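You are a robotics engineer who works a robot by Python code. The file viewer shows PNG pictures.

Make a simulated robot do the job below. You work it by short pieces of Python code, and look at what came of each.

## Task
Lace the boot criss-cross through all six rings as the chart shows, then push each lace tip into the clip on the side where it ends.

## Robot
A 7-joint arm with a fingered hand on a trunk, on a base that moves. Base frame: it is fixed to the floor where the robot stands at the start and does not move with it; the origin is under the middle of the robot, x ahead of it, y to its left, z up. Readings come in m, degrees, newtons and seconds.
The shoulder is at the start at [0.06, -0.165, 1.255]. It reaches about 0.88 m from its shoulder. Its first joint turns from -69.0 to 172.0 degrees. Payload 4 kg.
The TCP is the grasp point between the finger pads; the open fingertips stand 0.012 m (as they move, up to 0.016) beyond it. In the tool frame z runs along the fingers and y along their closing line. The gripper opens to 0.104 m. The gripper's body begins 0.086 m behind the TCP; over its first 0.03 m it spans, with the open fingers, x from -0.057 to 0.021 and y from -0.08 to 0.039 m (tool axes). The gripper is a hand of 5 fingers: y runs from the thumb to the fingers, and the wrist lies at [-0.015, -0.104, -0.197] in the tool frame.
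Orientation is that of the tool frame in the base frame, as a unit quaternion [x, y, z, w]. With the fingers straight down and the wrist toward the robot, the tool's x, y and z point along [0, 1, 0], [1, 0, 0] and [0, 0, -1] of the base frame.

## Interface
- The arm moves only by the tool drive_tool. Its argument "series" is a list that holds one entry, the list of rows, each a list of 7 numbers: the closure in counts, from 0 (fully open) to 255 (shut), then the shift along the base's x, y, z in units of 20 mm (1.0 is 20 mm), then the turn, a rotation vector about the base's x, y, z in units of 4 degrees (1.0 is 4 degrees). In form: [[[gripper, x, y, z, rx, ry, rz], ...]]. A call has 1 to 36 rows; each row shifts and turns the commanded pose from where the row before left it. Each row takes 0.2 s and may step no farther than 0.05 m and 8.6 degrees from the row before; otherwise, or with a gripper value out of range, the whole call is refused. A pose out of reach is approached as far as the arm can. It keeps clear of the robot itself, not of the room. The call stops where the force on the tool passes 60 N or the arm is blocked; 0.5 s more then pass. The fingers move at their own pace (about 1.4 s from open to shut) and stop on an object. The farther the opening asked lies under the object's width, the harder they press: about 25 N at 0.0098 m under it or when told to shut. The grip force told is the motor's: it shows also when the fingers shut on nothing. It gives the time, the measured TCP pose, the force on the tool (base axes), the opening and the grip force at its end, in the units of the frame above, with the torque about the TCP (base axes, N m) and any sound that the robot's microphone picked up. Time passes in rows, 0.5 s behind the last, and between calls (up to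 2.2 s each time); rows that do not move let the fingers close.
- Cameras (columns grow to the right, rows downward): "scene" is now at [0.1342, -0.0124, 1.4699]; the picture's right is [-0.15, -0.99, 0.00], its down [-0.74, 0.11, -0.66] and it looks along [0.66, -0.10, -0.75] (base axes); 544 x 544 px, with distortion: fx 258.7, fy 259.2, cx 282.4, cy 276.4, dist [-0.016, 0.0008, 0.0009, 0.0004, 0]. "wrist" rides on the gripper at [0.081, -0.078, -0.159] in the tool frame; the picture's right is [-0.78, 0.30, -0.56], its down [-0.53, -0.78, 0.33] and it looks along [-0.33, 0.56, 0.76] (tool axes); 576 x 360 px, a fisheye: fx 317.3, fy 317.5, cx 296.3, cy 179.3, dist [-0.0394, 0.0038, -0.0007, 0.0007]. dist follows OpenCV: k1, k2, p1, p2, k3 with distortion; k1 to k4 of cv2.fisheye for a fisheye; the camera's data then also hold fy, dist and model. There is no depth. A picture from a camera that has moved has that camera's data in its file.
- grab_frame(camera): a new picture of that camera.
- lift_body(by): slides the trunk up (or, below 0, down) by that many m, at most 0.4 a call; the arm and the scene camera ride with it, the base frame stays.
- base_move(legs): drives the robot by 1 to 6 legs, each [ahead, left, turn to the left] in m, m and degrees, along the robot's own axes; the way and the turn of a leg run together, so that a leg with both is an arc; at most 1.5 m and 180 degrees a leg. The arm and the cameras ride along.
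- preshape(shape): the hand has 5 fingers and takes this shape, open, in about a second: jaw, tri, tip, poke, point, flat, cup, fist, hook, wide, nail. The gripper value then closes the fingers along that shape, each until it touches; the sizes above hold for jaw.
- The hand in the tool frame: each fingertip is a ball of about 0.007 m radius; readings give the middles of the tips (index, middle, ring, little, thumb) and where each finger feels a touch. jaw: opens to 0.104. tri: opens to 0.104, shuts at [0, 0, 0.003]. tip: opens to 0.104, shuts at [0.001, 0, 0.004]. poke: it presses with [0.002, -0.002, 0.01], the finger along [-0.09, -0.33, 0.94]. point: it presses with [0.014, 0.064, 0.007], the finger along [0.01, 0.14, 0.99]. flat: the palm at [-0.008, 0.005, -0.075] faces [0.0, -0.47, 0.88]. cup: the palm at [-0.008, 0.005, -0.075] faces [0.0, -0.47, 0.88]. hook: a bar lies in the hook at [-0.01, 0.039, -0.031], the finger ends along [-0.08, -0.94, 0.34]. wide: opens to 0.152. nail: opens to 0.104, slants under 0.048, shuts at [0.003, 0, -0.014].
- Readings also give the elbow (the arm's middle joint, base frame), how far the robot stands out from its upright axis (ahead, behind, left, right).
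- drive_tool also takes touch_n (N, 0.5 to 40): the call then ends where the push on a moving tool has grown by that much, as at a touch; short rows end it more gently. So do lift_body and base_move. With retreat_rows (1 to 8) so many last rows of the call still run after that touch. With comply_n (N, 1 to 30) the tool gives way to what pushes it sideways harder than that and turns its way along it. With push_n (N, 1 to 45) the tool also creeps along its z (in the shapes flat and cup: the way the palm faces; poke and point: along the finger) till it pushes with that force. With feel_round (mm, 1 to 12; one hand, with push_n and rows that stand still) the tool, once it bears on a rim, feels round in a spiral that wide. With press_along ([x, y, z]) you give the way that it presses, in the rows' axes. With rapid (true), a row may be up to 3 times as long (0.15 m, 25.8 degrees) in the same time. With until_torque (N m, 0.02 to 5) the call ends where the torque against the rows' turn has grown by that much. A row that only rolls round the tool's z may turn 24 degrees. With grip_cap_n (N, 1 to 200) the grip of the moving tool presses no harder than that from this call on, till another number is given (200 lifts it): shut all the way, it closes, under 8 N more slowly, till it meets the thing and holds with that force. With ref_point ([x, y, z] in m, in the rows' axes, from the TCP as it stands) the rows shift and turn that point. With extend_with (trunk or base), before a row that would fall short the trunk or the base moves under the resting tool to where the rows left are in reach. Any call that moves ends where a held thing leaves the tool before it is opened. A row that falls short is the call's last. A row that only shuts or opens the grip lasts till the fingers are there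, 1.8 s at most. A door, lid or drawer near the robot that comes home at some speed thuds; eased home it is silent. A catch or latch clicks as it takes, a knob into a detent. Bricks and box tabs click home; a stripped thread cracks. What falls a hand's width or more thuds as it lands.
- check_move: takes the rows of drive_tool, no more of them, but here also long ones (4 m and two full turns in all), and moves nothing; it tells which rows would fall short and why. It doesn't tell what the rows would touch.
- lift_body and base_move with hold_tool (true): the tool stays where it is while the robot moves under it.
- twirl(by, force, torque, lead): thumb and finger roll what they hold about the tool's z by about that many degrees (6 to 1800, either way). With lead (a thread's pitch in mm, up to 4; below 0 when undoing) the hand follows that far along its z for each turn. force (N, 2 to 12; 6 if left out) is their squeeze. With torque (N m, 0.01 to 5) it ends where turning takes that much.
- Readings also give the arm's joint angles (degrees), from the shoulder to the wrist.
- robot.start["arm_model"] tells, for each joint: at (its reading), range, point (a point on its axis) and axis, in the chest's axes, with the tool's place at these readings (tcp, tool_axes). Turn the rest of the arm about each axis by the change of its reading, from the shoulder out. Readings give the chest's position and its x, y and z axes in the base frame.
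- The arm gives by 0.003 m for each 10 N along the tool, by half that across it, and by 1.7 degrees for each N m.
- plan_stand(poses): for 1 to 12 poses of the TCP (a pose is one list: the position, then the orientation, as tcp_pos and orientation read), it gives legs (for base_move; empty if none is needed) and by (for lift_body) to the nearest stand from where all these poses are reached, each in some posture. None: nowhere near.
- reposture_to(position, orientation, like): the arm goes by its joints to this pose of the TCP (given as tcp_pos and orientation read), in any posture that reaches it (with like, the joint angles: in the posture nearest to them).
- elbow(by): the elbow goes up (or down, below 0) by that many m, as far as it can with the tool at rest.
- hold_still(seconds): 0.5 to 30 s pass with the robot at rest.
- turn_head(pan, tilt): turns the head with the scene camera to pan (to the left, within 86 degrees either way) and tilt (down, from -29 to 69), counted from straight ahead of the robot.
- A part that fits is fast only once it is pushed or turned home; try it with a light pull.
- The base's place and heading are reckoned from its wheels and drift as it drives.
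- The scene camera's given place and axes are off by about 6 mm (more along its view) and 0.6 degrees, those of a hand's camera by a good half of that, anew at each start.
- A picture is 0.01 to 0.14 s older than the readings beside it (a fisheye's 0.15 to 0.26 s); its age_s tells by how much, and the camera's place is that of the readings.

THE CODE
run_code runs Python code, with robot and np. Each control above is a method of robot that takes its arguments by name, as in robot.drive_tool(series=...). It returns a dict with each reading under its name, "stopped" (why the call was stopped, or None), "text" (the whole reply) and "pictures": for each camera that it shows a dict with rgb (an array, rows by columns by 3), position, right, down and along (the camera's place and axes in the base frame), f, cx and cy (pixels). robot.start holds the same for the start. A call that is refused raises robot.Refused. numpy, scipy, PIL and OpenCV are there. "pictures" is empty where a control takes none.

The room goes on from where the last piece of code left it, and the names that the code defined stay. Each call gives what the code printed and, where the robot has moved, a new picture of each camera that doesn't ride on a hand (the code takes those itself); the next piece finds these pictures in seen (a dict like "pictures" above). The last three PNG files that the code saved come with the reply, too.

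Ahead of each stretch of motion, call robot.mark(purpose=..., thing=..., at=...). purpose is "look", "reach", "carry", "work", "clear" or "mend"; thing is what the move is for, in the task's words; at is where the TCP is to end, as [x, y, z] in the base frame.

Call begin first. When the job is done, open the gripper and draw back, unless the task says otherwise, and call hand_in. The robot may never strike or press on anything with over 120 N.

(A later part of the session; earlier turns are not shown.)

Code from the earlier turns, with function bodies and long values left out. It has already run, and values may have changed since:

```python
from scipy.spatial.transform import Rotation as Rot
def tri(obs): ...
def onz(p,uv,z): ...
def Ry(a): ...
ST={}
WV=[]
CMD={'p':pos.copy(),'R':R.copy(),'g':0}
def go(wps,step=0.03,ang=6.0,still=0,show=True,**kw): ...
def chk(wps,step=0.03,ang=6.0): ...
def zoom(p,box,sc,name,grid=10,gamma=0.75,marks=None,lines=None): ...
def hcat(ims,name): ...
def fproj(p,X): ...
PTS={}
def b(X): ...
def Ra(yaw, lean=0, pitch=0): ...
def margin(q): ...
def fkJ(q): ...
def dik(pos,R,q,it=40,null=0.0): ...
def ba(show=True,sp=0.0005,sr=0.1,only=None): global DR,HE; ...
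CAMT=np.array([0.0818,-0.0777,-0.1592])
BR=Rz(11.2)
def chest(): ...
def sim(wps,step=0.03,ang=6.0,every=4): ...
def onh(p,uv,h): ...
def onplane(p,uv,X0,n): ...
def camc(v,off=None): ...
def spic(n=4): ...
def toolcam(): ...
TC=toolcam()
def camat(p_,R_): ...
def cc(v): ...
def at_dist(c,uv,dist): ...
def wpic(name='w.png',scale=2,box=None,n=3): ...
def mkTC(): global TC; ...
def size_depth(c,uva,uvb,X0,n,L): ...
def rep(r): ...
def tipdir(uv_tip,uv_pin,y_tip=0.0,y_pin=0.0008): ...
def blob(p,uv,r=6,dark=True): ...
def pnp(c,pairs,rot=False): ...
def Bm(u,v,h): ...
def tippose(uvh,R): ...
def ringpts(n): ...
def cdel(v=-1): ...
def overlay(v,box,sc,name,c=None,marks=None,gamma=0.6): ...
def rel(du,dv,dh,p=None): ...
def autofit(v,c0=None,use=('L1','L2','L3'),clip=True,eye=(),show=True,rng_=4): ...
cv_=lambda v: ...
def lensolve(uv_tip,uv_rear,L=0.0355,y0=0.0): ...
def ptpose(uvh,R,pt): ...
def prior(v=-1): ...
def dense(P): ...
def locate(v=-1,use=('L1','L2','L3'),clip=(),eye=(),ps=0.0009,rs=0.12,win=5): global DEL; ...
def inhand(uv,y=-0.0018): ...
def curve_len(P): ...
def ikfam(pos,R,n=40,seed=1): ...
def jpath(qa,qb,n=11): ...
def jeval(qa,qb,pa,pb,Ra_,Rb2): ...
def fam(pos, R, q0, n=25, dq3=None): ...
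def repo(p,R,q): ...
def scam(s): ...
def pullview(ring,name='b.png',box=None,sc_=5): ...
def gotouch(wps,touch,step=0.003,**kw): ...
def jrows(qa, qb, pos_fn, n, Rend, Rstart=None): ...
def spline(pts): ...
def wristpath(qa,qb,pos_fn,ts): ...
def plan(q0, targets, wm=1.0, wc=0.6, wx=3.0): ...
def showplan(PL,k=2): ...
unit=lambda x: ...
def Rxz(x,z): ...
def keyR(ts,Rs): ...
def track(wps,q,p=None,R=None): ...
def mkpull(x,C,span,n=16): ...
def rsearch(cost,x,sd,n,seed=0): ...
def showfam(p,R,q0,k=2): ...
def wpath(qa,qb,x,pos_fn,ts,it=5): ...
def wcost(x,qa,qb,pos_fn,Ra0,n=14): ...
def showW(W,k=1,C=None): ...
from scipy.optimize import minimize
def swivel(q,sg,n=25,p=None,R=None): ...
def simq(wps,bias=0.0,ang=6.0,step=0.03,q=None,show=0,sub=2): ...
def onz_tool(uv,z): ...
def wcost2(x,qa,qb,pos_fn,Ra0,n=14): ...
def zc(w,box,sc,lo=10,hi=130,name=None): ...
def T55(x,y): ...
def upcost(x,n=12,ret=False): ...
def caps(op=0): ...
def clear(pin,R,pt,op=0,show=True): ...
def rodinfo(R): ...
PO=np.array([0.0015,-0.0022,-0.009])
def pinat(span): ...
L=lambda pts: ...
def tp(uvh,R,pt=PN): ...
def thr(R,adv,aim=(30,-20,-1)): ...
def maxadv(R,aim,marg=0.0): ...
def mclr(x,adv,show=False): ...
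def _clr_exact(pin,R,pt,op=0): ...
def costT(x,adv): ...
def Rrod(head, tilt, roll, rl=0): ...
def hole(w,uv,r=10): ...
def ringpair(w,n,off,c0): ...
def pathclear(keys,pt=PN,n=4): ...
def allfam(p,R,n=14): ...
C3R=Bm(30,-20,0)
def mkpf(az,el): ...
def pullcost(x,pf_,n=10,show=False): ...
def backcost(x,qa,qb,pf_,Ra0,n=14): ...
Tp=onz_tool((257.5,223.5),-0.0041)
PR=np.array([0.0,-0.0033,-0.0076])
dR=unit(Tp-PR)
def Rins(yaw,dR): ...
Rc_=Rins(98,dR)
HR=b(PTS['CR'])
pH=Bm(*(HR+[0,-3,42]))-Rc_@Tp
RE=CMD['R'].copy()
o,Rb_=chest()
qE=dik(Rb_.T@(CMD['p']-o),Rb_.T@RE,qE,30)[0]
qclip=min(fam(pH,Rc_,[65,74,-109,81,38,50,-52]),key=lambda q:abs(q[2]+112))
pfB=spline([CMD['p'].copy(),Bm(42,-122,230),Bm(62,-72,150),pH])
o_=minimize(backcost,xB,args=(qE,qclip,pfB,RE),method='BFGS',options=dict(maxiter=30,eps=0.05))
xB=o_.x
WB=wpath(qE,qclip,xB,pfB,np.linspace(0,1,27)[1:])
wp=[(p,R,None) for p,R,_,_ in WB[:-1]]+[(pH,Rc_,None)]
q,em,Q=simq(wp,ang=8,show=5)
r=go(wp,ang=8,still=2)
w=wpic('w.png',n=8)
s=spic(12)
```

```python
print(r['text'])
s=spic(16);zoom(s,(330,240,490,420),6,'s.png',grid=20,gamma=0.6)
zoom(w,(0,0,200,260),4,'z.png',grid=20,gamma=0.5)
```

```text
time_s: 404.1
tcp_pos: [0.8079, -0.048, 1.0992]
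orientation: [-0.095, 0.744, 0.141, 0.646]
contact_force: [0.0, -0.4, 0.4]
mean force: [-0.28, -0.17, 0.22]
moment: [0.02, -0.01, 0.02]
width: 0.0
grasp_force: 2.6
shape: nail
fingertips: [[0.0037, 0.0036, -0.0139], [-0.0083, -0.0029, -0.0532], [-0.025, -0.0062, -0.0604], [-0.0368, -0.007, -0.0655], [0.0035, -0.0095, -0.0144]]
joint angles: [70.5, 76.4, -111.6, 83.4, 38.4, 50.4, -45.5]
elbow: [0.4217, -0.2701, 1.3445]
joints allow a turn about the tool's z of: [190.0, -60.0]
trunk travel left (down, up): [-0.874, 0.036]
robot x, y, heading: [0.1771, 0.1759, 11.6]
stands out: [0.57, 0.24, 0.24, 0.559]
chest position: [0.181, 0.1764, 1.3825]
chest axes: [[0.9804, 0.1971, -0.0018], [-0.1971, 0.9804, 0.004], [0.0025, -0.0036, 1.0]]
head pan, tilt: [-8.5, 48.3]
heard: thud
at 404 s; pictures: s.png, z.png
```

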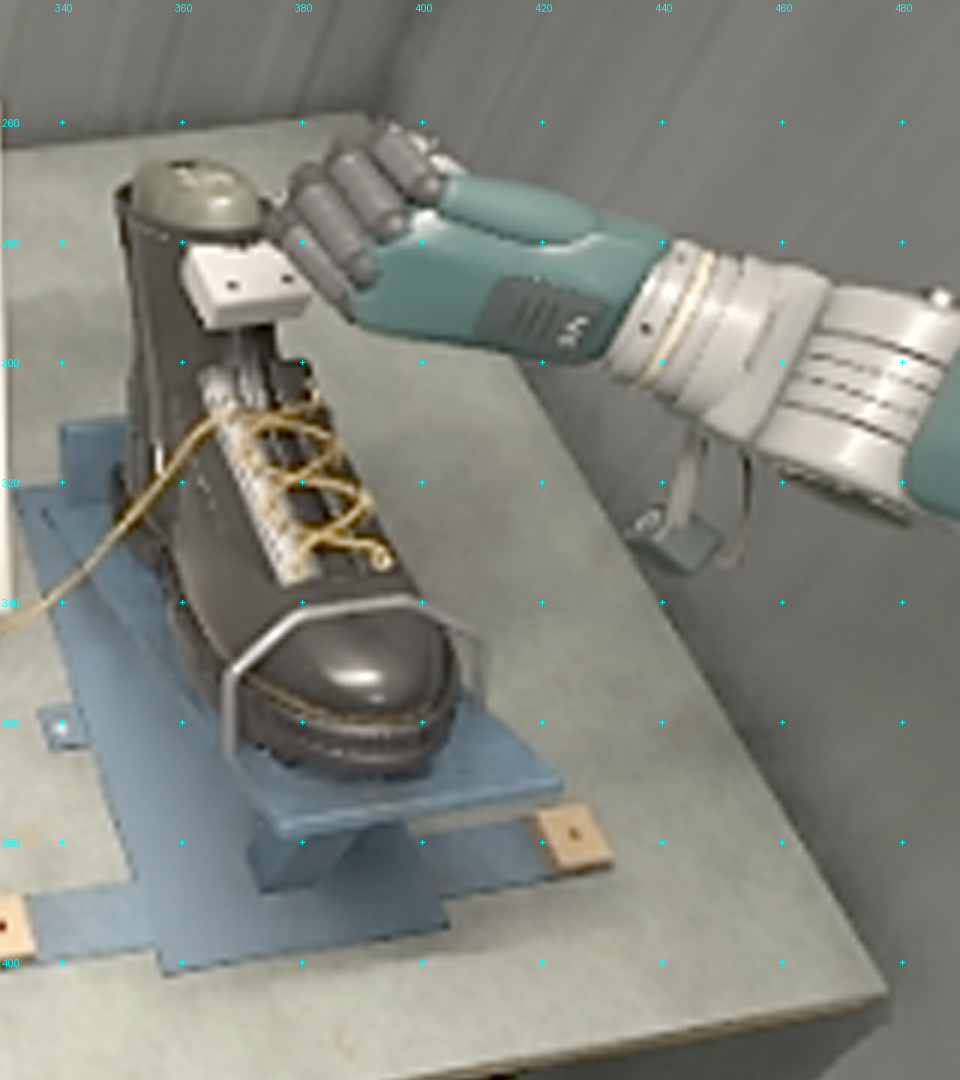

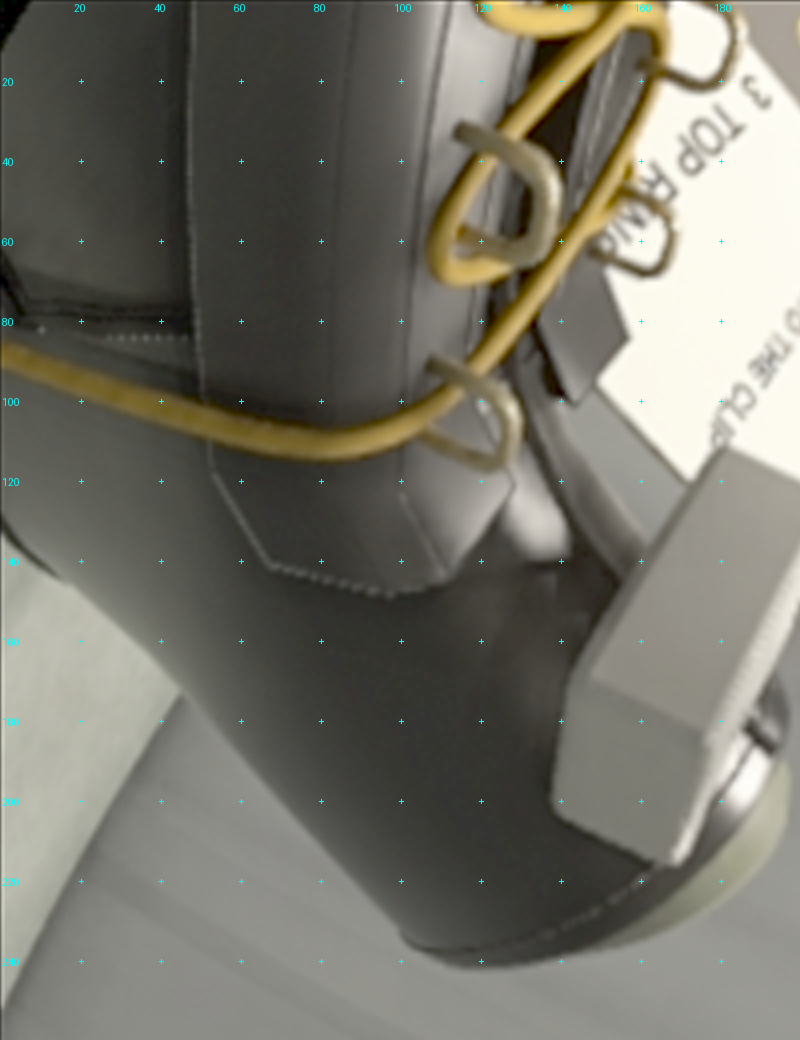

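```python
def rep(r):
    for l in r['text'].split('\n'):
        if l.split(':')[0] in ('fingertips','touch','mean force','moment','sound','width','grasp_force','heard'): print('   ',l)
def Rzh(z,xh):
    z=unit(np.array(z,float));x=np.array(xh,float);x=unit(x-z*(x@z));return BR@np.c_[x,np.cross(z,x),z]
o,Rb_=chest()
Rl=Rzh((0.25,-0.25,-0.93),(-0.85,-0.5,0));pl_=Bm(45,-125,40)
cam=camat(pl_,Rl);print('cam',b(cam['position']),'wrist',b(pl_+Rl@np.array([-0.015,-0.104,-0.197])))
print(np.round(fproj(cam,np.array([Bm(u,v,-206) for u in (-40,50,160) for v in (-60,-140,-230)]))).reshape(3,3,2).tolist())
qa=dik(Rb_.T@(CMD['p']-o),Rb_.T@CMD['R'],ST['q'].copy(),30)[0]
showfam(pl_,Rl,[85,70,-110,80,-40,60,30],3)
F=fam(pl_,Rl,[85,70,-110,80,-40,60,30]);qb=min(F,key=lambda q:abs(q[2]+115))
pfL=spline([CMD['p'].copy(),Bm(65,-70,100),pl_])
W=wpath(qa,qb,np.zeros(8),pfL,np.linspace(0,1,15)[1:]);showW(W,1)
wp=[(p,R,None) for p,R,_,_ in W];q,em,Q=simq(wp,ang=8,show=4);print(np.round(q),em,np.abs(np.diff(Q,axis=0)).max(0).round(),len(Q))
```

```text
cam [ -28.2889 -191.9617  208.0609] wrist [  57.6284 -151.6519  261.3147]
[[[220.0, 127.0], [167.0, 151.0], [107.0, 181.0]], [[246.0, 187.0], [196.0, 213.0], [138.0, 245.0]], [[277.0, 253.0], [232.0, 281.0], [179.0, 312.0]]]
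   [  99   53 -141   56  -41   68   41] 6 elb [-218.  -95.  414.]
   [  90   57 -119   56  -56   74   47] 28 elb [-235. -109.  384.]
   [ 78  59 -96  56 -70  80  50] 35 elb [-247. -114.  352.]
   [ 66  59 -73  56 -82  86  52] 29 elb [-255. -112.  320.]
   [ 55  55 -50  56 -96  94  52] 21 elb [-258. -103.  285.]
   [  47   49  -28   56 -111  102   50] 13 elb [-255.  -82.  248.]
   [  43   41   -8   56 -130  110   45] 5 elb [-243.  -51.  217.]
0 [ 75 -23 109] [  72   76 -112   79   32   53  -39] x [-0.18  0.04 -0.98] z [ 0.97  0.19 -0.17] cam [ -80 -125   50] wr [ -95 -162  150] 
1 [ 73 -33 108] [  74   76 -113   77   25   54  -32] x [-0.22 -0.   -0.98] z [ 0.95  0.22 -0.22] cam [ -79 -144   59] wr [ -89 -179  161] 
2 [ 71 -43 107] [  76   76 -113   74   19   56  -26] x [-0.27 -0.05 -0.96] z [ 0.93  0.25 -0.27] cam [ -79 -162   70] wr [ -82 -193  173] 
3 [ 69 -53 106] [  78   76 -114   72   12   58  -19] x [-0.32 -0.1  -0.94] z [ 0.9   0.27 -0.34] cam [ -79 -178   82] wr [ -74 -205  186] 
4 [ 67 -63 103] [  80   75 -114   69    5   59  -13] x [-0.38 -0.15 -0.91] z [ 0.87  0.28 -0.41] cam [ -78 -193   95] wr [ -66 -214  200] 
5 [ 65 -71  99] [  82   75 -115   67   -2   61   -6] x [-0.44 -0.2  -0.87] z [ 0.83  0.28 -0.49] cam [ -77 -205  109] wr [ -57 -221  213] 
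6 [ 62 -80  94] [  84   73 -115   65   -9   62    1] x [-0.51 -0.26 -0.82] z [ 0.78  0.26 -0.57] cam [ -75 -215  123] wr [ -46 -224  226] 
7 [ 60 -87  89] [  86   72 -116   64  -15   64    7] x [-0.57 -0.32 -0.76] z [ 0.72  0.23 -0.65] cam [ -73 -222  137] wr [ -34 -225  238] 
8 [ 58 -94  82] [  88   70 -116   62  -22   66   14] x [-0.64 -0.37 -0.68] z [ 0.66  0.19 -0.73] cam [ -68 -226  152] wr [ -21 -221  248] 
9 [  55 -101   74] [  89   68 -117   61  -29   67   20] x [-0.7  -0.42 -0.58] z [ 0.59  0.13 -0.8 ] cam [ -63 -226  166] wr [  -7 -215  257] 
10 [  53 -107   66] [  90   66 -117   59  -36   69   27] x [-0.75 -0.47 -0.47] z [ 0.51  0.06 -0.86] cam [ -56 -223  180] wr [   9 -204  263] 
11 [  50 -113   58] [  90   63 -118   58  -43   70   33] x [-0.79 -0.5  -0.35] z [ 0.42 -0.03 -0.91] cam [ -47 -217  192] wr [  25 -190  266] 
12 [  48 -119   49] [  90   60 -118   57  -50   72   40] x [-0.82 -0.52 -0.22] z [ 0.34 -0.14 -0.93] cam [ -37 -206  202] wr [  42 -173  266] 
13 [  45 -125   40] [  90   57 -119   56  -56   74   47] x [-0.84 -0.53 -0.08] z [ 0.25 -0.25 -0.93] cam [ -27 -191  209] wr [  58 -152  262] 
3 e0.0000 [  81   75 -118   72   14   58  -20] [ 69. -53. 106.] elb [-333. -157.  369.]
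7 e0.0000 [  93   71 -127   64  -10   63    4] [ 60. -87.  89.] elb [-306. -149.  389.]
11 e0.0000 [ 101   59 -140   58  -28   66   27] [  50. -113.   58.] elb [-250. -118.  415.]
15 e0.0000 [ 102   51 -147   56  -35   66   39] [  45. -125.   40.] elb [-212.  -89.  423.]
[ 102.   51. -147.   56.  -35.   66.   39.] 2.7323577168292513e-09 [3. 4. 3. 3. 6. 2. 6.] 16
at 404 s; pictures: none, as the robot has not moved
```

```python
WRT=np.array([-0.015,-0.104,-0.197])
def slerpath(p_list,Ra_,Rb2,n,g=None):
    f=spline(p_list);rv=Rot.from_matrix(Rb2@Ra_.T).as_rotvec()
    return [(f(t),Rot.from_rotvec(rv*t).as_matrix()@Ra_,g) for t in np.linspace(0,1,n+1)[1:]]
def showwp(wp,k=1,ang=8,step=0.03):
    q,em,Q=simq(wp,ang=ang,step=step);o,Rb_=chest()
    for i,q_ in enumerate(Q):
        if i%k==k-1 or i==len(Q)-1:
            p,R,J,P=fkJ(q_);p=o+Rb_@p;R=Rb_@R;print(i,np.round(q_).astype(int),'tcp',np.round(b(p)).astype(int),'cam',np.round(b(p+R@CAMT)).astype(int),'wr',np.round(b(o+Rb_@P[5])).astype(int),'elb',np.round(b(o+Rb_@P[3])).astype(int),'g',np.round(-R[2],2))
    print('err',round(em,4),'maxdq',np.abs(np.diff(Q,axis=0)).max(0).round())
Rl=Rzh((0.3,-0.3,-0.9),(-0.9,-0.35,0));pl_=Bm(45,-125,40)
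wp=slerpath([CMD['p'].copy(),Bm(62,-70,97),pl_],CMD['R'],Rl,11,222);showwp(wp)
cam=camat(pl_,Rl);print(np.round(fproj(cam,np.array([Bm(u,v,-206) for u in (-40,50,160) for v in (-60,-140,-230)]))).reshape(3,3,2).tolist())
```

```text
0 [  75   78 -114   84   30   45  -36] tcp [ 74 -25 108] cam [ -89 -122   64] wr [ -99 -155  165] elb [-351 -162  364] g [ 0.97 -0.04  0.24]
1 [  81   80 -117   84   18   41  -23] tcp [ 71 -38 107] cam [ -96 -137   85] wr [ -95 -163  189] elb [-358 -164  373] g [0.94 0.01 0.34]
2 [  88   80 -120   84    5   39  -10] tcp [ 67 -50 104] cam [-100 -150  106] wr [ -89 -169  211] elb [-361 -165  381] g [0.89 0.06 0.44]
3 [  94   80 -124   84   -8   38    4] tcp [ 64 -62 100] cam [-102 -161  126] wr [ -80 -173  231] elb [-359 -165  388] g [0.84 0.12 0.53]
4 [  99   79 -127   83  -19   40   16] tcp [ 61 -73  95] cam [-101 -170  144] wr [ -69 -174  247] elb [-353 -164  395] g [0.77 0.17 0.62]
5 [ 103   77 -131   81  -28   42   26] tcp [ 58 -83  89] cam [ -98 -176  160] wr [ -55 -174  259] elb [-342 -161  402] g [0.69 0.22 0.69]
6 [ 106   74 -134   79  -34   45   33] tcp [ 56 -92  81] cam [ -92 -180  173] wr [ -40 -171  267] elb [-326 -156  410] g [0.59 0.26 0.76]
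7 [ 107   70 -137   76  -38   48   39] tcp [  53 -101   71] cam [ -85 -182  184] wr [ -23 -167  271] elb [-308 -148  418] g [0.49 0.3  0.81]
8 [ 107   66 -140   73  -40   51   43] tcp [  50 -109   61] cam [ -75 -182  193] wr [  -5 -162  272] elb [-286 -138  424] g [0.39 0.34 0.86]
9 [ 106   61 -142   69  -41   54   47] tcp [  48 -117   51] cam [ -63 -180  198] wr [  14 -155  269] elb [-263 -125  428] g [0.27 0.37 0.89]
10 [ 104   56 -144   64  -42   58   49] tcp [  45 -125   40] cam [ -50 -178  202] wr [  34 -149  262] elb [-239 -110  427] g [0.16 0.4  0.9 ]
err 0.0 maxdq [ 6.  5.  4.  5. 13.  4. 14.]
[[[208.0, 107.0], [156.0, 139.0], [98.0, 178.0]], [[239.0, 165.0], [191.0, 198.0], [137.0, 236.0]], [[275.0, 228.0], [233.0, 260.0], [184.0, 297.0]]]
at 404 s; pictures: none, as the robot has not moved
```

```python
chk(wp,0.03,8)
robot.mark(purpose='mend',thing='dropped right lace tip beside the boot',at=pl_.tolist())
r=go(wp,ang=8,still=2);rep(r)
w=wpic('w.png',n=8)
```

```text
11 every row is in reach
fingertips at the last pose, as now bent (base frame): [[0.788, -0.163, 1.04], [0.787, -0.152, 1.08], [0.8, -0.142, 1.09], [0.807, -0.134, 1.098], [0.795, -0.172, 1.046]]
t 407.0 stop None p [0.7978, -0.1665, 1.0298] F [0.8, 0.3, 0.4] w 0.0134 g 0.0 q [95.4, 62.5, -122.8, 65.8, -57.9, 64.6, 55.2] elb [0.4967, -0.2235, 1.3806]
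  err mm [0.2 0.3 3.2] deg [-0.08 -0.1   0.7 ]
    mean force: [0.32, -0.53, -0.11]
    moment: [-0.01, 0.01, -0.03]
    width: 0.0134
    grasp_force: 0.0
    fingertips: [[0.002, 0.0136, -0.0124], [-0.007, -0.0029, -0.0469], [-0.025, -0.0067, -0.0561], [-0.0369, -0.008, -0.0615], [0.0031, -0.0152, -0.015]]
WV 156 given-cmd [1.7 0.8 4.1]
at 407 s; pictures: scene, w.png
```

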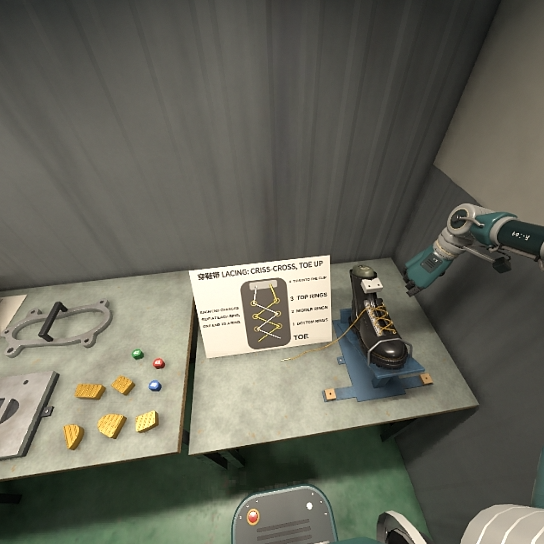

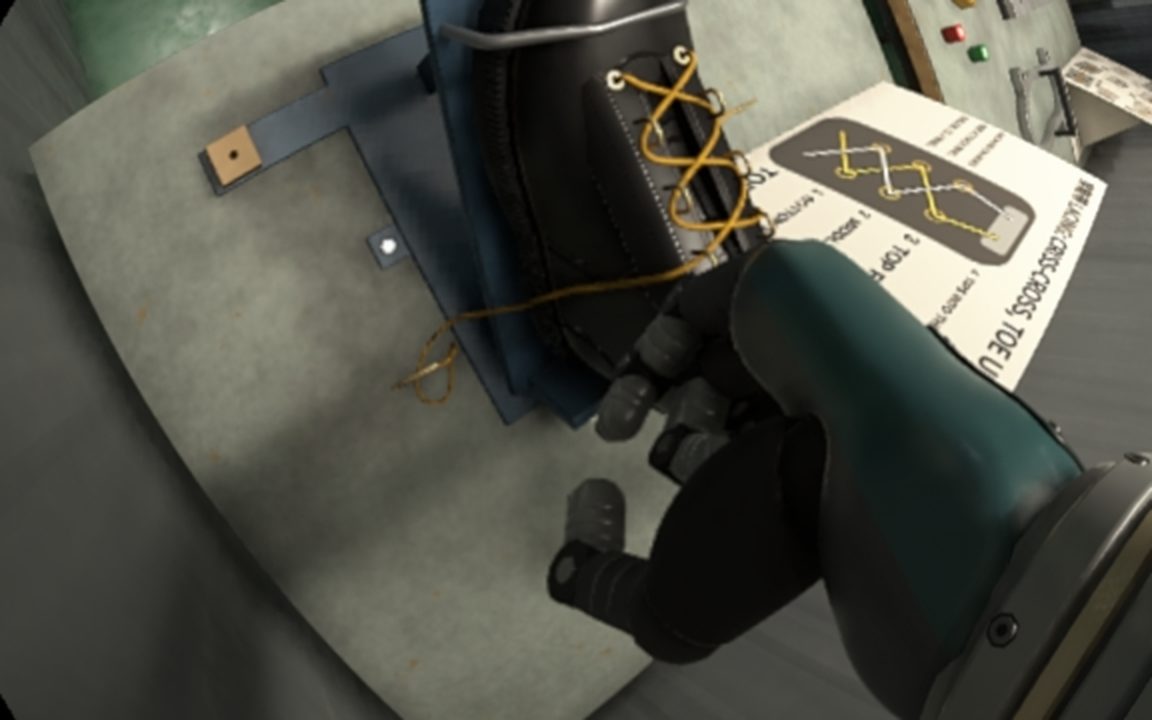

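```python
w=wpic(None,n=16)
c=locate(-1,use=(),eye=[('ER',(307,39.5)),('EL',(340.8,27.7))])
zoom(w,(185,145,255,215),14,'z.png',gamma=0.7)
for nm,uv in (('point',(195.5,194)),('rear',(222,181.5)),('plate corner',(253,211.5)),('plate',(205,125)),('tab',(194,123)),('holder',(116.5,77.5)),('wall1',(15,75)),('wall2',(200,359))):
    print(nm,np.round(b(onh(c,uv,-204.5))))
```

```text
WV 157 given-cmd [1.7 0.8 4.1]
DEL [ 3.4 -0.7  3.5] vs prior [ 2.8 -0.8 -0.6] rms 0.43 NP [  41.7 -122.7   56.9]
point [  54. -133. -205.]
rear [  60.  -93. -205.]
plate corner [ 122.  -76. -205.]
plate [ -18.  -76. -205.]
tab [ -28.  -88. -205.]
holder [-132. -152. -205.]
wall1 [-216. -276. -204.]
wall2 [ 274. -282. -205.]
at 407 s; pictures: z.png
```

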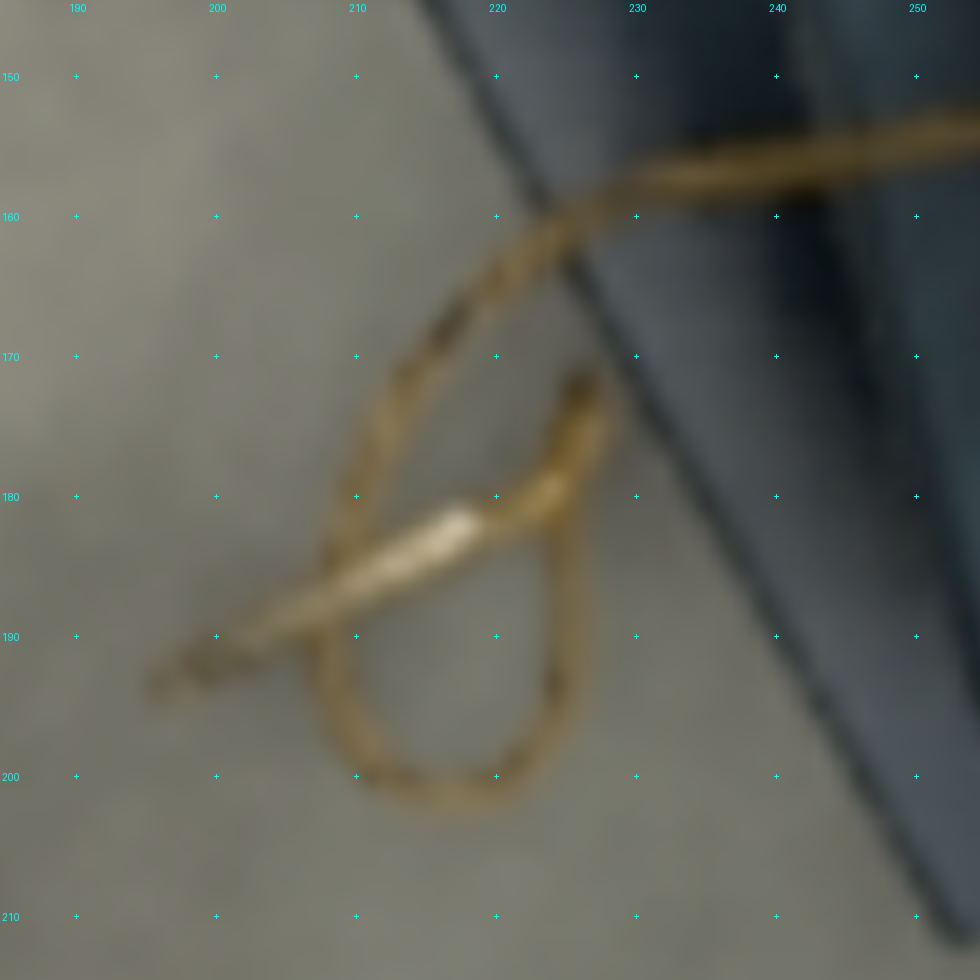

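```python
zoom(WV[157],(150,0,330,230),5,'a.png',gamma=0.45,grid=20)
zoom(WV[149],(110,40,400,360),4,'b.png',gamma=0.45,grid=20)
zoom(WV[140],(60,30,380,360),3,'c.png',gamma=0.45,grid=20)
```

```text
at 407 s; pictures: a.png, b.png, c.png
```

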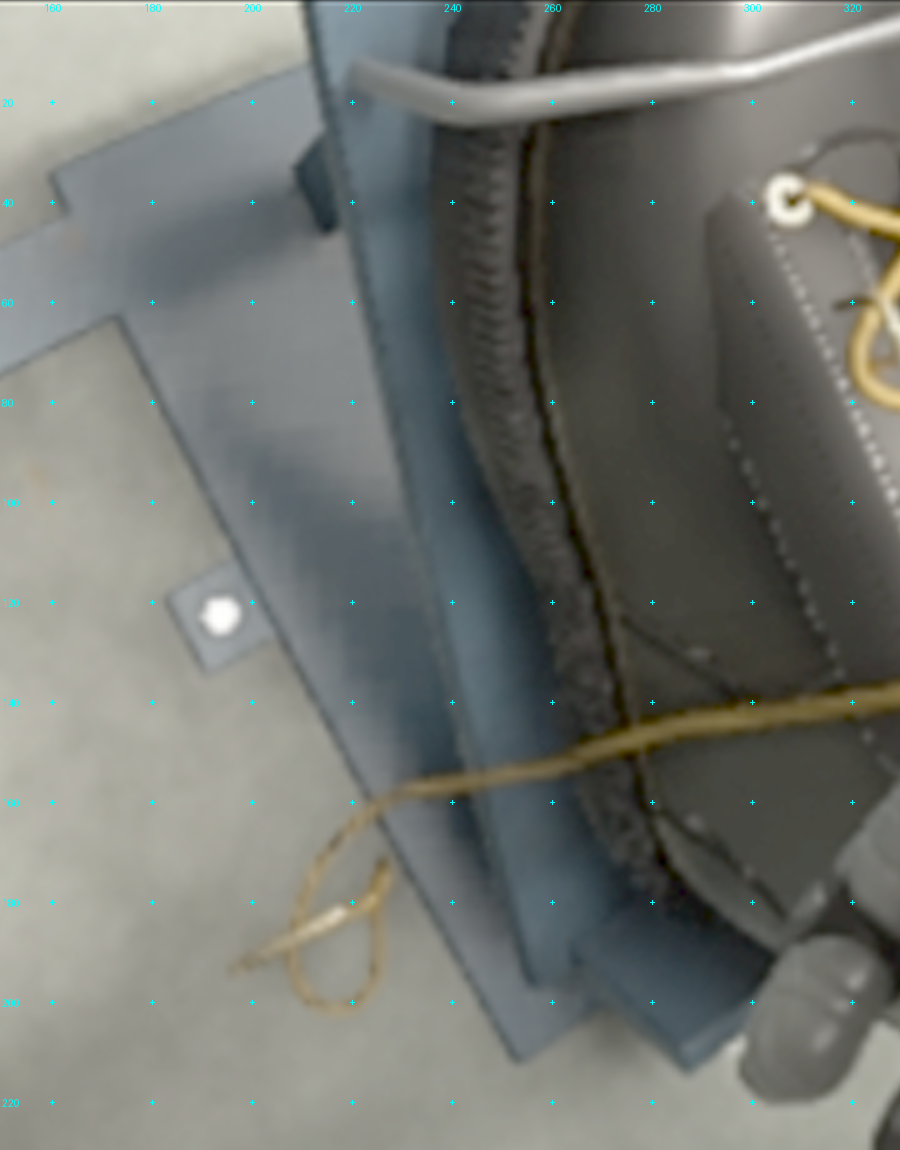

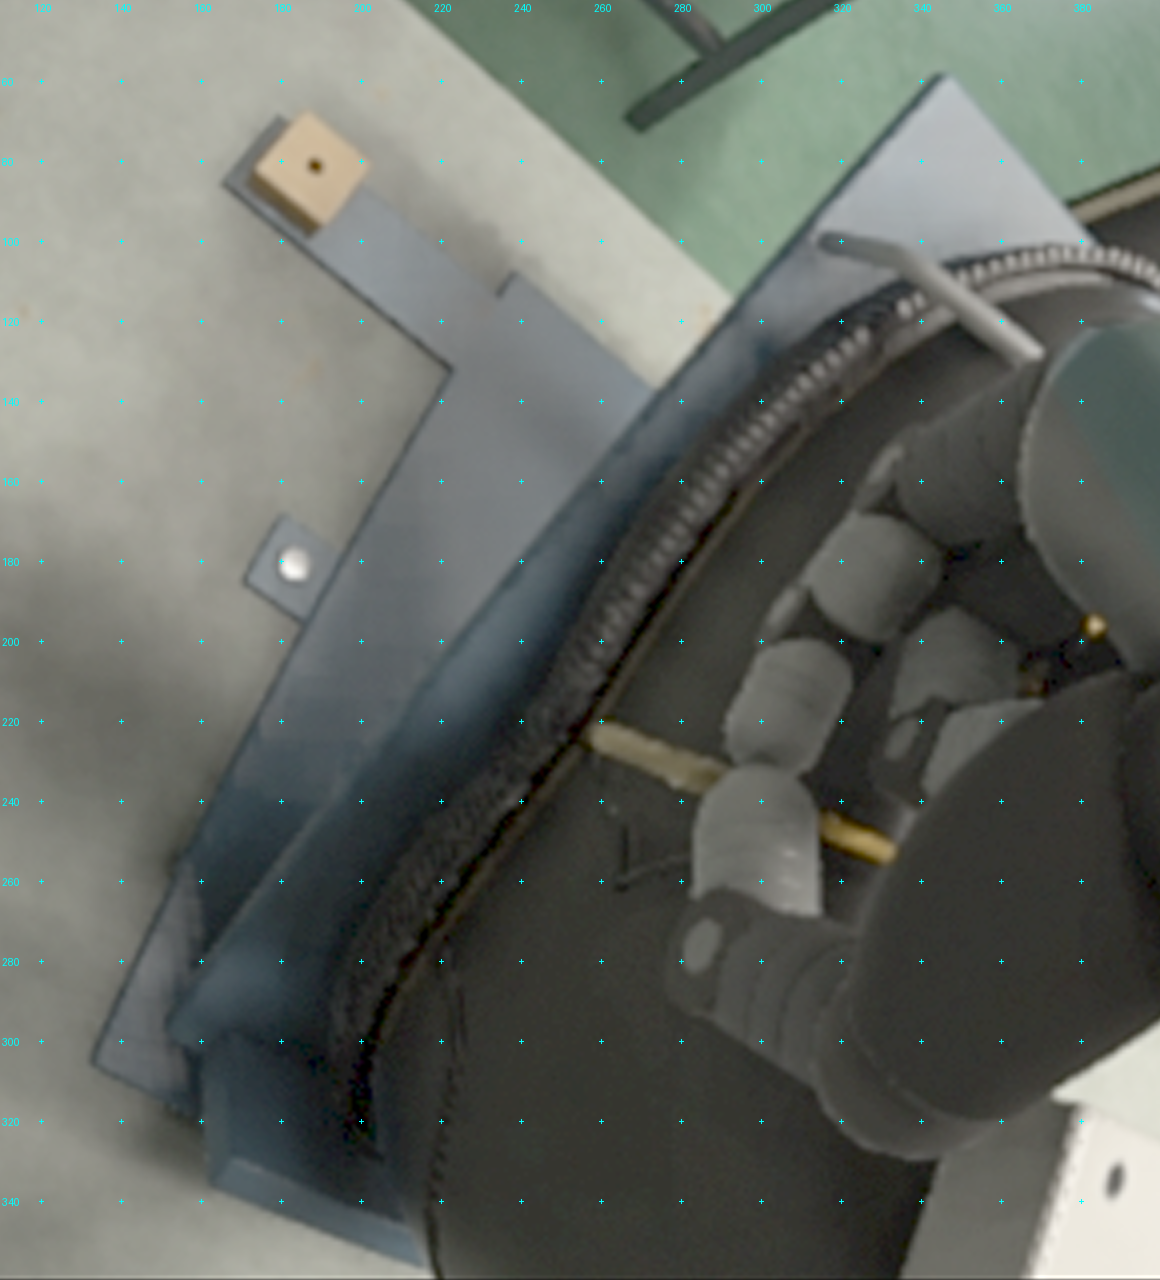

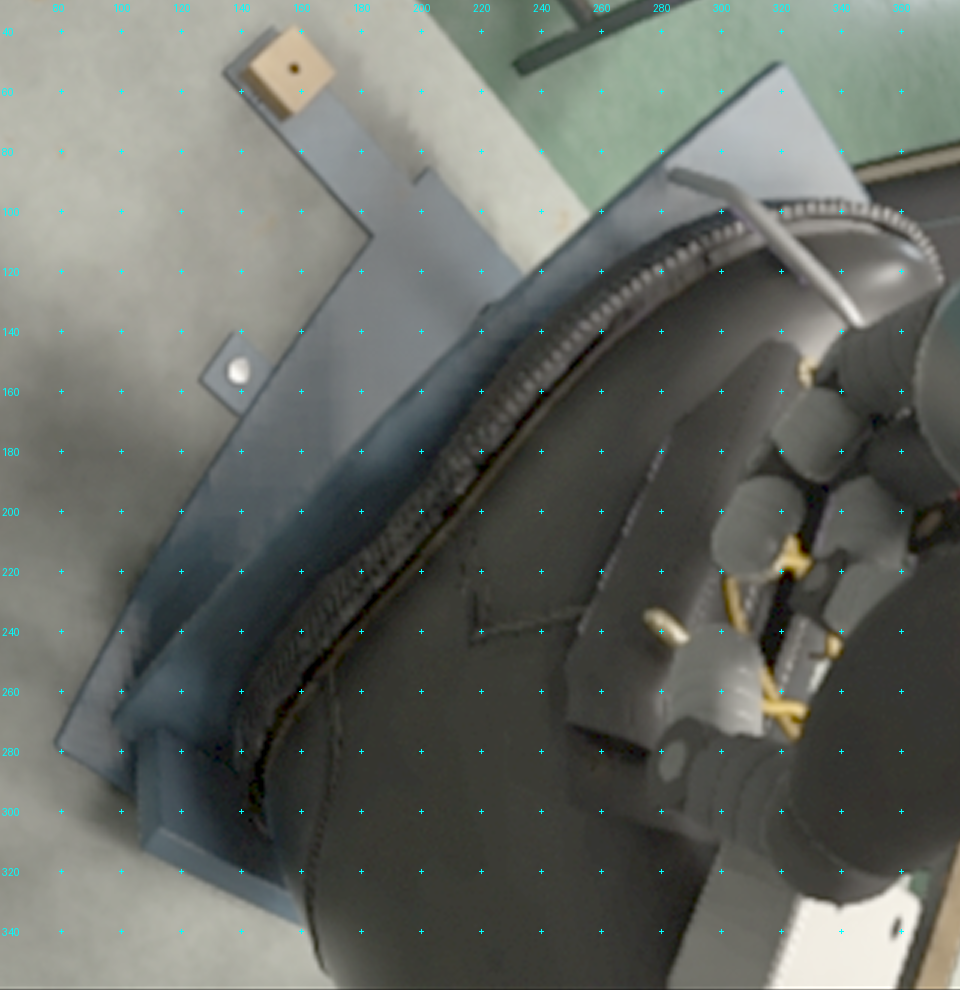

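```python
c157=WV[157]['c'];c140=WV[140]['c'];c149=dict(cc(149));c149['position']=c149['position']+BR@np.array([0.8,0.5,2])/1000
sc=scam(s)
for nm,obs in (('base rear corner',[(c157,(253.5,211.5)),(c149,(133,305)),(c140,(78,277))]),('plate rear corner',[(c157,(256,196)),(c149,(151.5,295)),(c140,(97,268))]),('plate front corner',[(c149,(345,58)),(c140,(319.5,50.5)),(sc,(423,368.5))]),('heel stop top',[(c157,(287,213)),(c149,(162.5,335.5)),(c140,(107,312))]),('strap foot',[(c157,(221,15)),(c149,(314,100)),(c140,(282,87.5))]),('screw',[(c157,(193.8,122.7)),(c149,(183.3,180.6)),(c140,(139.3,153))])):
    X,e=tri(obs);print(nm,np.round(b(X),1),[x.tolist() for x in e])
```

```text
base rear corner [ 120.9  -76.9 -201.7] [[-0.2, 0.1], [0.7, -0.3], [-0.5, 0.4]]
plate rear corner [ 101.1  -64.7 -194.3] [[-0.4, 0.2], [0.8, -0.2], [-0.3, 0.4]]
plate front corner [-153.7  -63.4  -25.4] [[0.8, 0.0], [-0.8, -0.9], [-0.4, -0.1]]
heel stop top [ 132.1  -49.7 -156.7] [[-0.3, 0.2], [1.1, 0.1], [-0.6, 0.1]]
strap foot [-111.9  -57.4  -55.2] [[-1.5, 0.6], [1.4, 0.8], [-0.0, 0.0]]
screw [ -28.4  -89.2 -199.9] [[0.1, 0.0], [0.9, 0.0], [-0.9, -0.2]]
at 407 s; pictures: none, as the robot has not moved
```

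```python
o,Rb_=chest()
def bootdist(X,r):
    # rough distance of a sphere (boot frame, mm) from boot, clip and stand
    u,v,h=X;out=[]
    def box(lo,hi,P=None):
        P=np.array([u,v,h]) if P is None else P
        d=np.maximum(np.array(lo)-P,P-np.array(hi));return np.linalg.norm(np.maximum(d,0))+min(d.max(),0)
    a=np.radians(33.6);Q=np.array([(u-101)*np.cos(a)-(h+194.3)*np.sin(a),v,(u-101)*np.sin(a)+(h+194.3)*np.cos(a)])
    out+=[box((-306,-64.5,-8),(0,64.5,0),Q),box((-290,-55,0),(-10,55,32),Q),box((-160,-77,-206),(121,77,-201.5)),box((-140,-46,-100),(160,46,-28)),box((-70,-30,-30),(60,30,8)),box((60,-38,-60),(178,38,66)),box((100,-50,-200),(138,50,-156))]
    return min(out)-r
def armclear(q,oo):
    p,R,J,P=fkJ(q);Pw=[b(oo+Rb_@x) for x in P];p=oo+Rb_@p;R=Rb_@R
    fa=min(bootdist(Pw[3]+(Pw[5]-Pw[3])*t,48) for t in np.linspace(0,1,12))
    wall=min(Pw[3][1]-55,Pw[5][1]-50,b(p+R@CAMT)[1]-28)+294
    return round(fa),round(wall)
def handclear(pin,R,pt,op):
    Rb=BR.T@R;C=caps(op)+[('palm',np.array([x,y,z]),12) for x in (-46,-20,9) for y in (-25,0,28) for z in (-90,-110,-130)]
    res=[(round(bootdist(np.array(pin)+Rb@(p-np.array(pt)*1000),r),1),n) for n,p,r in C];tb=[(round((np.array(pin)+Rb@(p-np.array(pt)*1000))[2]-r+206.3,1),n) for n,p,r in C]
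    return min(res),min(tb)
for head,roll,rl in ((-8,3,-20),(-8,8,-20),(-20,5,-14),(-30,5,-10)):
    R=Rrod(head,0,roll,rl);pin=(58,-101,-204);p=Bm(*pin)-R@PO;print(head,roll,rl,handclear(pin,R,PO,10))
    for dz in (-0.17,-0.22,-0.27):
        oo=o+[0,0,dz];q,e,_=dik(Rb_.T@(p-oo),Rb_.T@R,np.array([76,38,-111,35,-59,101,-14.]),80)
        if e>5e-4: print('   ',dz,'out of reach %.3f'%e);continue
        print('   ',dz,np.round(q).astype(int),round(margin(q)),armclear(q,oo),'elb',np.round(b(oo+Rb_@fkJ(q)[3][3])))
```

```text
-8 3 -20 ((np.float64(-1.3), 'little0'), (np.float64(-1.6), 'index0'))
    -0.17 out of reach 0.044
    -0.22 out of reach 0.029
    -0.27 out of reach 0.015
-8 8 -20 ((np.float64(-1.8), 'little0'), (np.float64(-2.8), 'index0'))
    -0.17 out of reach 0.027
    -0.22 out of reach 0.012
    -0.27 [  79   34 -110   10  -59  110  -25] 5 (-11, 31) elb [-149.   -9.   56.]
-20 5 -14 ((np.float64(-10.0), 'little0'), (np.float64(-1.8), 'index0'))
    -0.17 out of reach 0.028
    -0.22 out of reach 0.013
    -0.27 [  78   32 -111    5  -57  111  -12] 3 (-19, 36) elb [-143.    3.   51.]
-30 5 -10 ((np.float64(-13.2), 'palm'), (np.float64(-1.6), 'index0'))
    -0.17 out of reach 0.024
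    -0.22 out of reach 0.009
    -0.27 [  81   38 -110   19  -55  106    5] 9 (6, 42) elb [-160.  -29.   67.]
at 407 s; pictures: none, as the robot has not moved
```

```python
s=spic(6)
zoom(s,(170,400,500,544),4,'s.png',grid=20,gamma=0.5)
hcat([zoom(WV[134],(280,40,576,200),3,None,grid=20,gamma=0.45),zoom(WV[135],(280,40,576,200),3,None,grid=20,gamma=0.45)],'a.png')
hcat([zoom(WV[152],(400,60,576,300),4,None,grid=20,gamma=0.5),zoom(WV[150],(400,0,576,240),4,None,grid=20,gamma=0.5)],'b.png')
B0=np.array([0.1771,0.1759,0]);print(b(B0))
for z in (0.2,0.3,0.4):
    X=onz(s,(283,487),z);print(z,np.round(b(X)),np.round((X-B0)@BR*1000))
print('edge',np.round(b(onh(s,(300,437),-206))),np.round(b(onh(s,(477,405),-206))),np.round(b(onh(s,(190,453),-206))))
```

```text
[-497.1005  331.6817 -986.6222]
0.2 [-306.  313. -787.] [191. -18. 200.]
0.3 [-310.  314. -687.] [187. -18. 300.]
0.4 [-314.  314. -587.] [183. -18. 400.]
edge [-230.  254. -206.] [-229. -272. -206.] [-225.  547. -206.]
at 407 s; pictures: s.png, a.png, b.png
```

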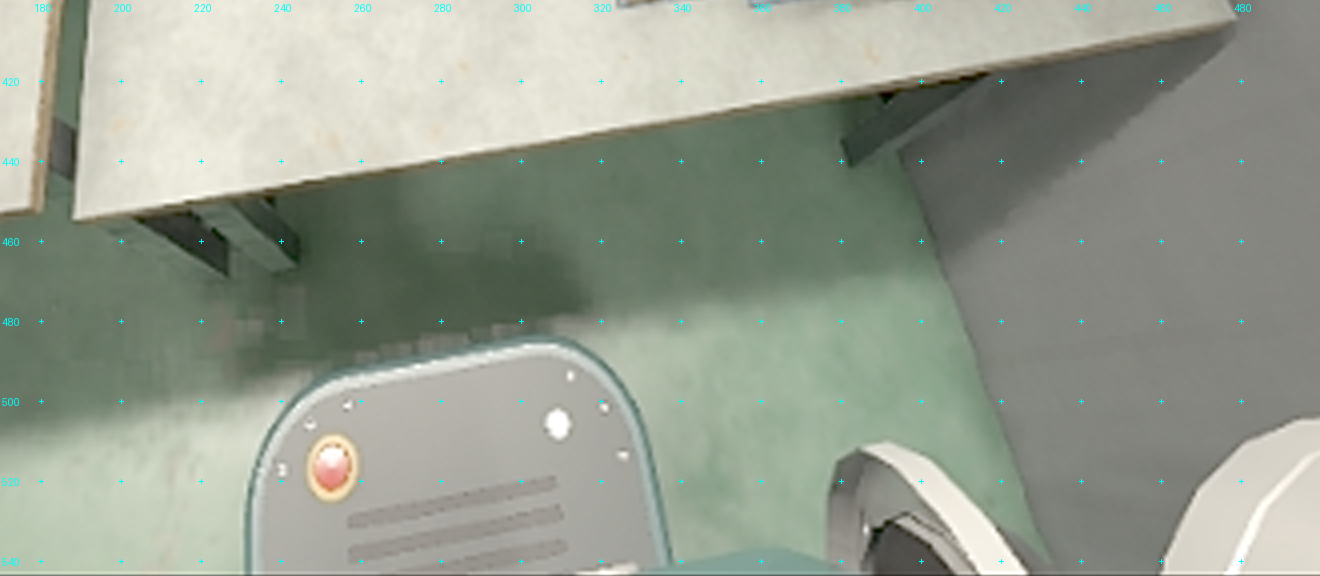

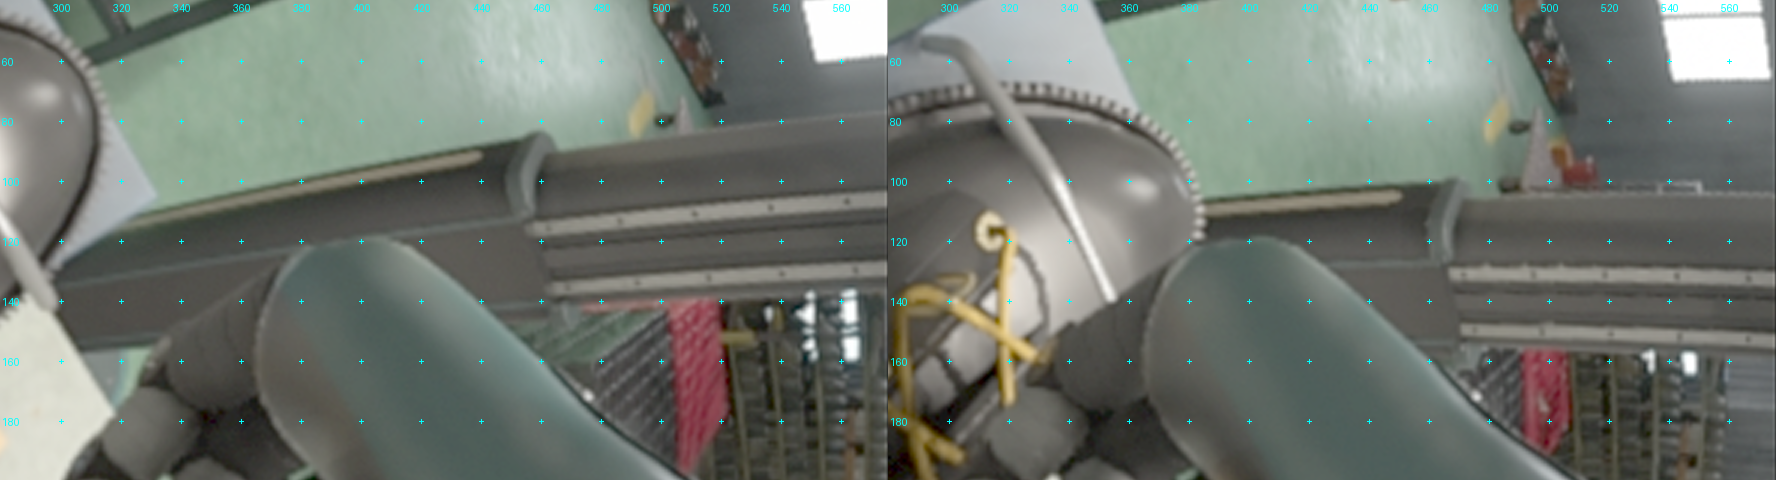

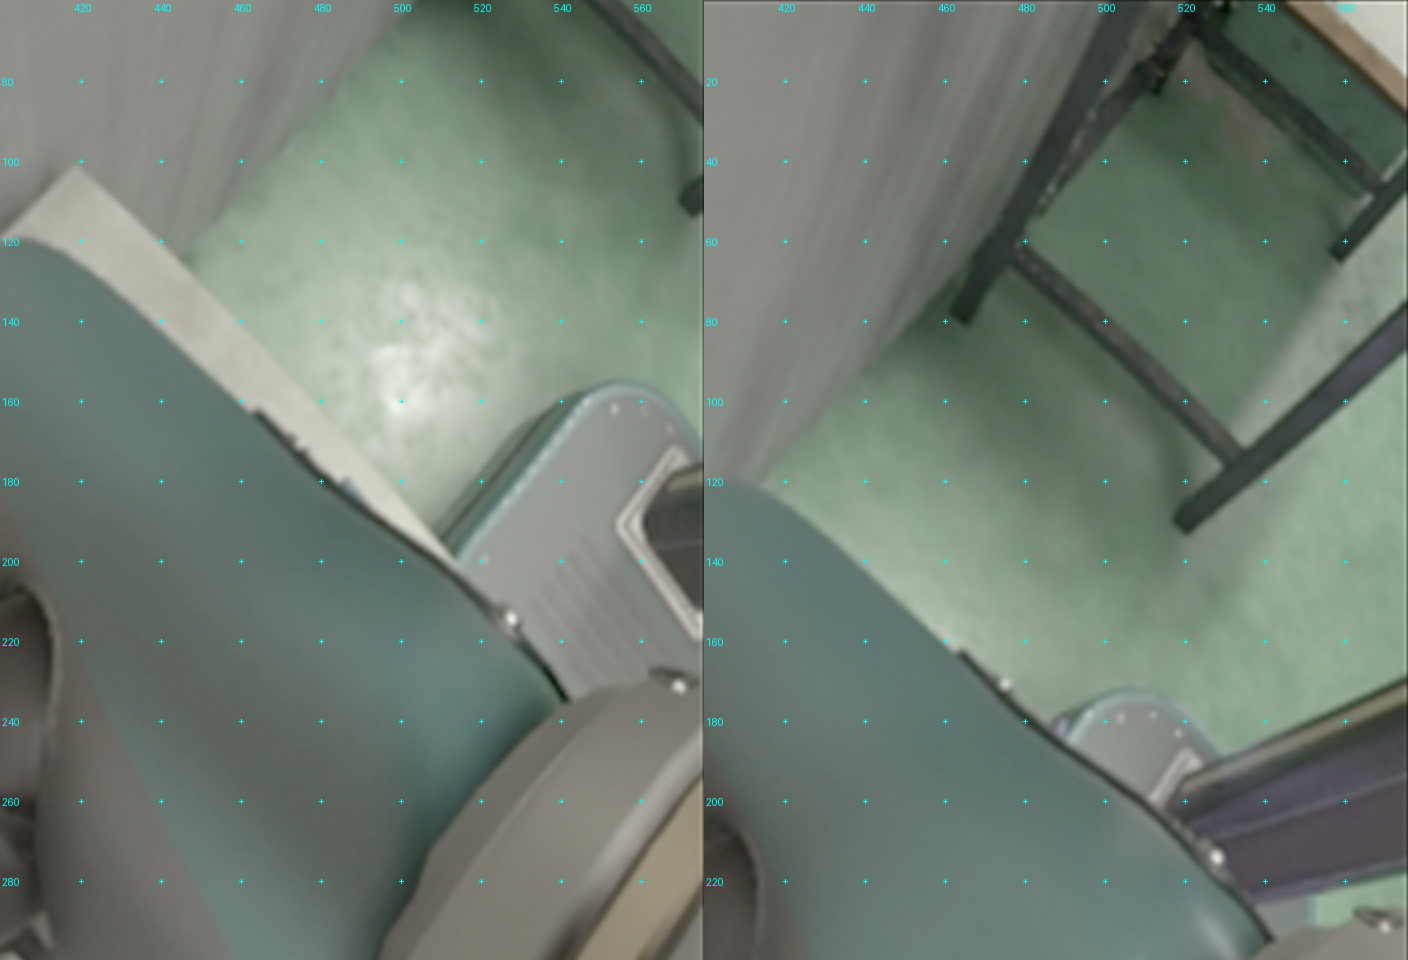

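```python
for uv in ((243,465),(227,469),(382,440)): print('leg',np.round(b(onz(s,uv,0.0))))
def famo(p,R,q0_,oo,q3s=(-130,-110,-90,-70)):
    pp=Rb_.T@(p-oo);RR=Rb_.T@R;q,e,_=dik(pp,RR,np.array(q0_,float),80);out=[]
    if e>5e-4: return out
    for q3 in q3s:
        qq=q.copy()
        for i in range(30):
            if abs(qq[2]-q3)<1: break
            N=np.linalg.svd(fkJ(qq)[2])[2][-1];N=N/N[2]
            qq,e,_=dik(pp,RR,qq+N*np.clip(q3-qq[2],-6,6),15)
            if e>5e-4: break
        if e<5e-4: out.append(qq)
    return out
POS={'pickA':(Rrod(-8,0,4,-22),(58,-101,-204),[80,50,-111,55,-59,95,-14]),'pickA0':(Rrod(-8,0,2,0),(20,-150,-204),[80,50,-111,55,-59,95,-14]),'clipA':(Rins(98,dR),(70,-13.5,60),[65,74,-109,81,38,50,-52]),'pickB':(Ra(0,0,6),(-2,248,-204),[26,31,-73,85,-12,-51,83]),'clipB':(Rins(55,dR),(70,13.5,60),[50,73,-96,102,-67,-45,57])}
for du,dv,dz in ((100,0,-0.15),(110,-40,-0.15),(110,-40,0)):
    oo=o+BR@np.array([du,dv,0])/1000+[0,0,dz];print('stand',du,dv,dz)
    for nm,(R,pin,q0_) in POS.items():
        for q in famo(Bm(*pin)-R@PO,R,q0_,oo,(-120,-90) if nm[:4]!='pickB' else (-100,-70)): print('   ',nm,np.round(q).astype(int),round(margin(q)),armclear(q,oo),'elb',np.round(b(oo+Rb_@fkJ(q)[3][3])))
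```

```text
leg [-184.  499. -987.]
leg [-189.  579. -987.]
leg [-182. -234. -987.]
stand 100 0 -0.15
    pickA [  73   50 -120   41  -49   91  -19] 24 (50, 26) elb [-114.  -82.  161.]
    pickA [ 62  52 -90  41 -69  98 -15] 17 (55, 26) elb [-134.  -88.  130.]
    pickA0 [  76   56 -120   55  -69   87    2] 27 (50, 27) elb [-137. -105.  179.]
    pickA0 [ 61  58 -90  55 -86  96   4] 19 (53, 27) elb [-162. -111.  142.]
    clipA [  94  103 -120  109   15   41  -25] 27 (86, 70) elb [-390. -169.  223.]
    clipA [ 58 101 -90 109  29  44 -36] 35 (86, 67) elb [-370. -172.  260.]
    pickB [  64   44 -120  124    0  -77  111] 20 (14, 184) elb [-106.  -55.  116.]
    pickB [ 38  48 -90 124  -5 -76  91] 20 (-9, 165) elb [-184.  -74.   49.]
    clipB [  84   94 -120  138  -46  -50   38] 6 (52, 65) elb [-343. -174.  228.]
    clipB [ 53  94 -90 138 -46 -52  40] 6 (52, 65) elb [-335. -174.  239.]
stand 110 -40 -0.15
    pickA [  76   53 -120   54  -51   86  -11] 27 (71, 26) elb [-116. -136.  175.]
    pickA [ 61  56 -90  54 -68  94  -6] 21 (74, 26) elb [-141. -143.  137.]
    pickA0 [  78   58 -120   66  -70   85   10] 27 (54, 27) elb [-134. -152.  187.]
    pickA0 [ 61  60 -90  66 -85  95  13] 20 (54, 27) elb [-161. -158.  146.]
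    clipA [  93  103 -120  117   20   34  -31] 27 (86, 30) elb [-383. -209.  224.]
    clipA [ 57 101 -90 117  34  38 -43] 27 (86, 27) elb [-361. -212.  262.]
    pickB [  64   36 -120  123    2  -83  114] 21 (6, 182) elb [-72. -57. 102.]
    pickB [ 37  41 -90 123  -6 -82  91] 21 (-25, 156) elb [-162.  -83.   24.]
    clipB [  81   88 -120  142  -43  -60   33] 2 (52, 26) elb [-298. -213.  223.]
    clipB [ 51  89 -90 142 -43 -60  32] 2 (52, 26) elb [-301. -213.  219.]
stand 110 -40 0
    pickA0 [  54   34 -120   22  -57   79   -9] 20 (28, 27) elb [-96. -49. 207.]
    pickA0 [ 48  35 -90  22 -84  84  -8] 20 (31, 27) elb [-110.  -53.  194.]
    clipA [  64   83 -120   99   48   53  -67] 27 (86, 30) elb [-273. -209.  352.]
    clipA [ 37  84 -90  99  44  51 -64] 45 (86, 30) elb [-288. -209.  341.]
    pickB [  47   28 -120   95  -10  -69  120] 27 (47, 220) elb [-104.  -19.  172.]
    pickB [ 26  33 -90  95 -19 -64  99] 49 (30, 196) elb [-196.  -43.  122.]
    clipB [  57   70 -120  121  -61  -74   50] 23 (52, 51) elb [-219. -188.  309.]
    clipB [ 32  73 -90 121 -64 -66  46] 23 (52, 47) elb [-261. -192.  285.]
at 407 s; pictures: none, as the robot has not moved
```

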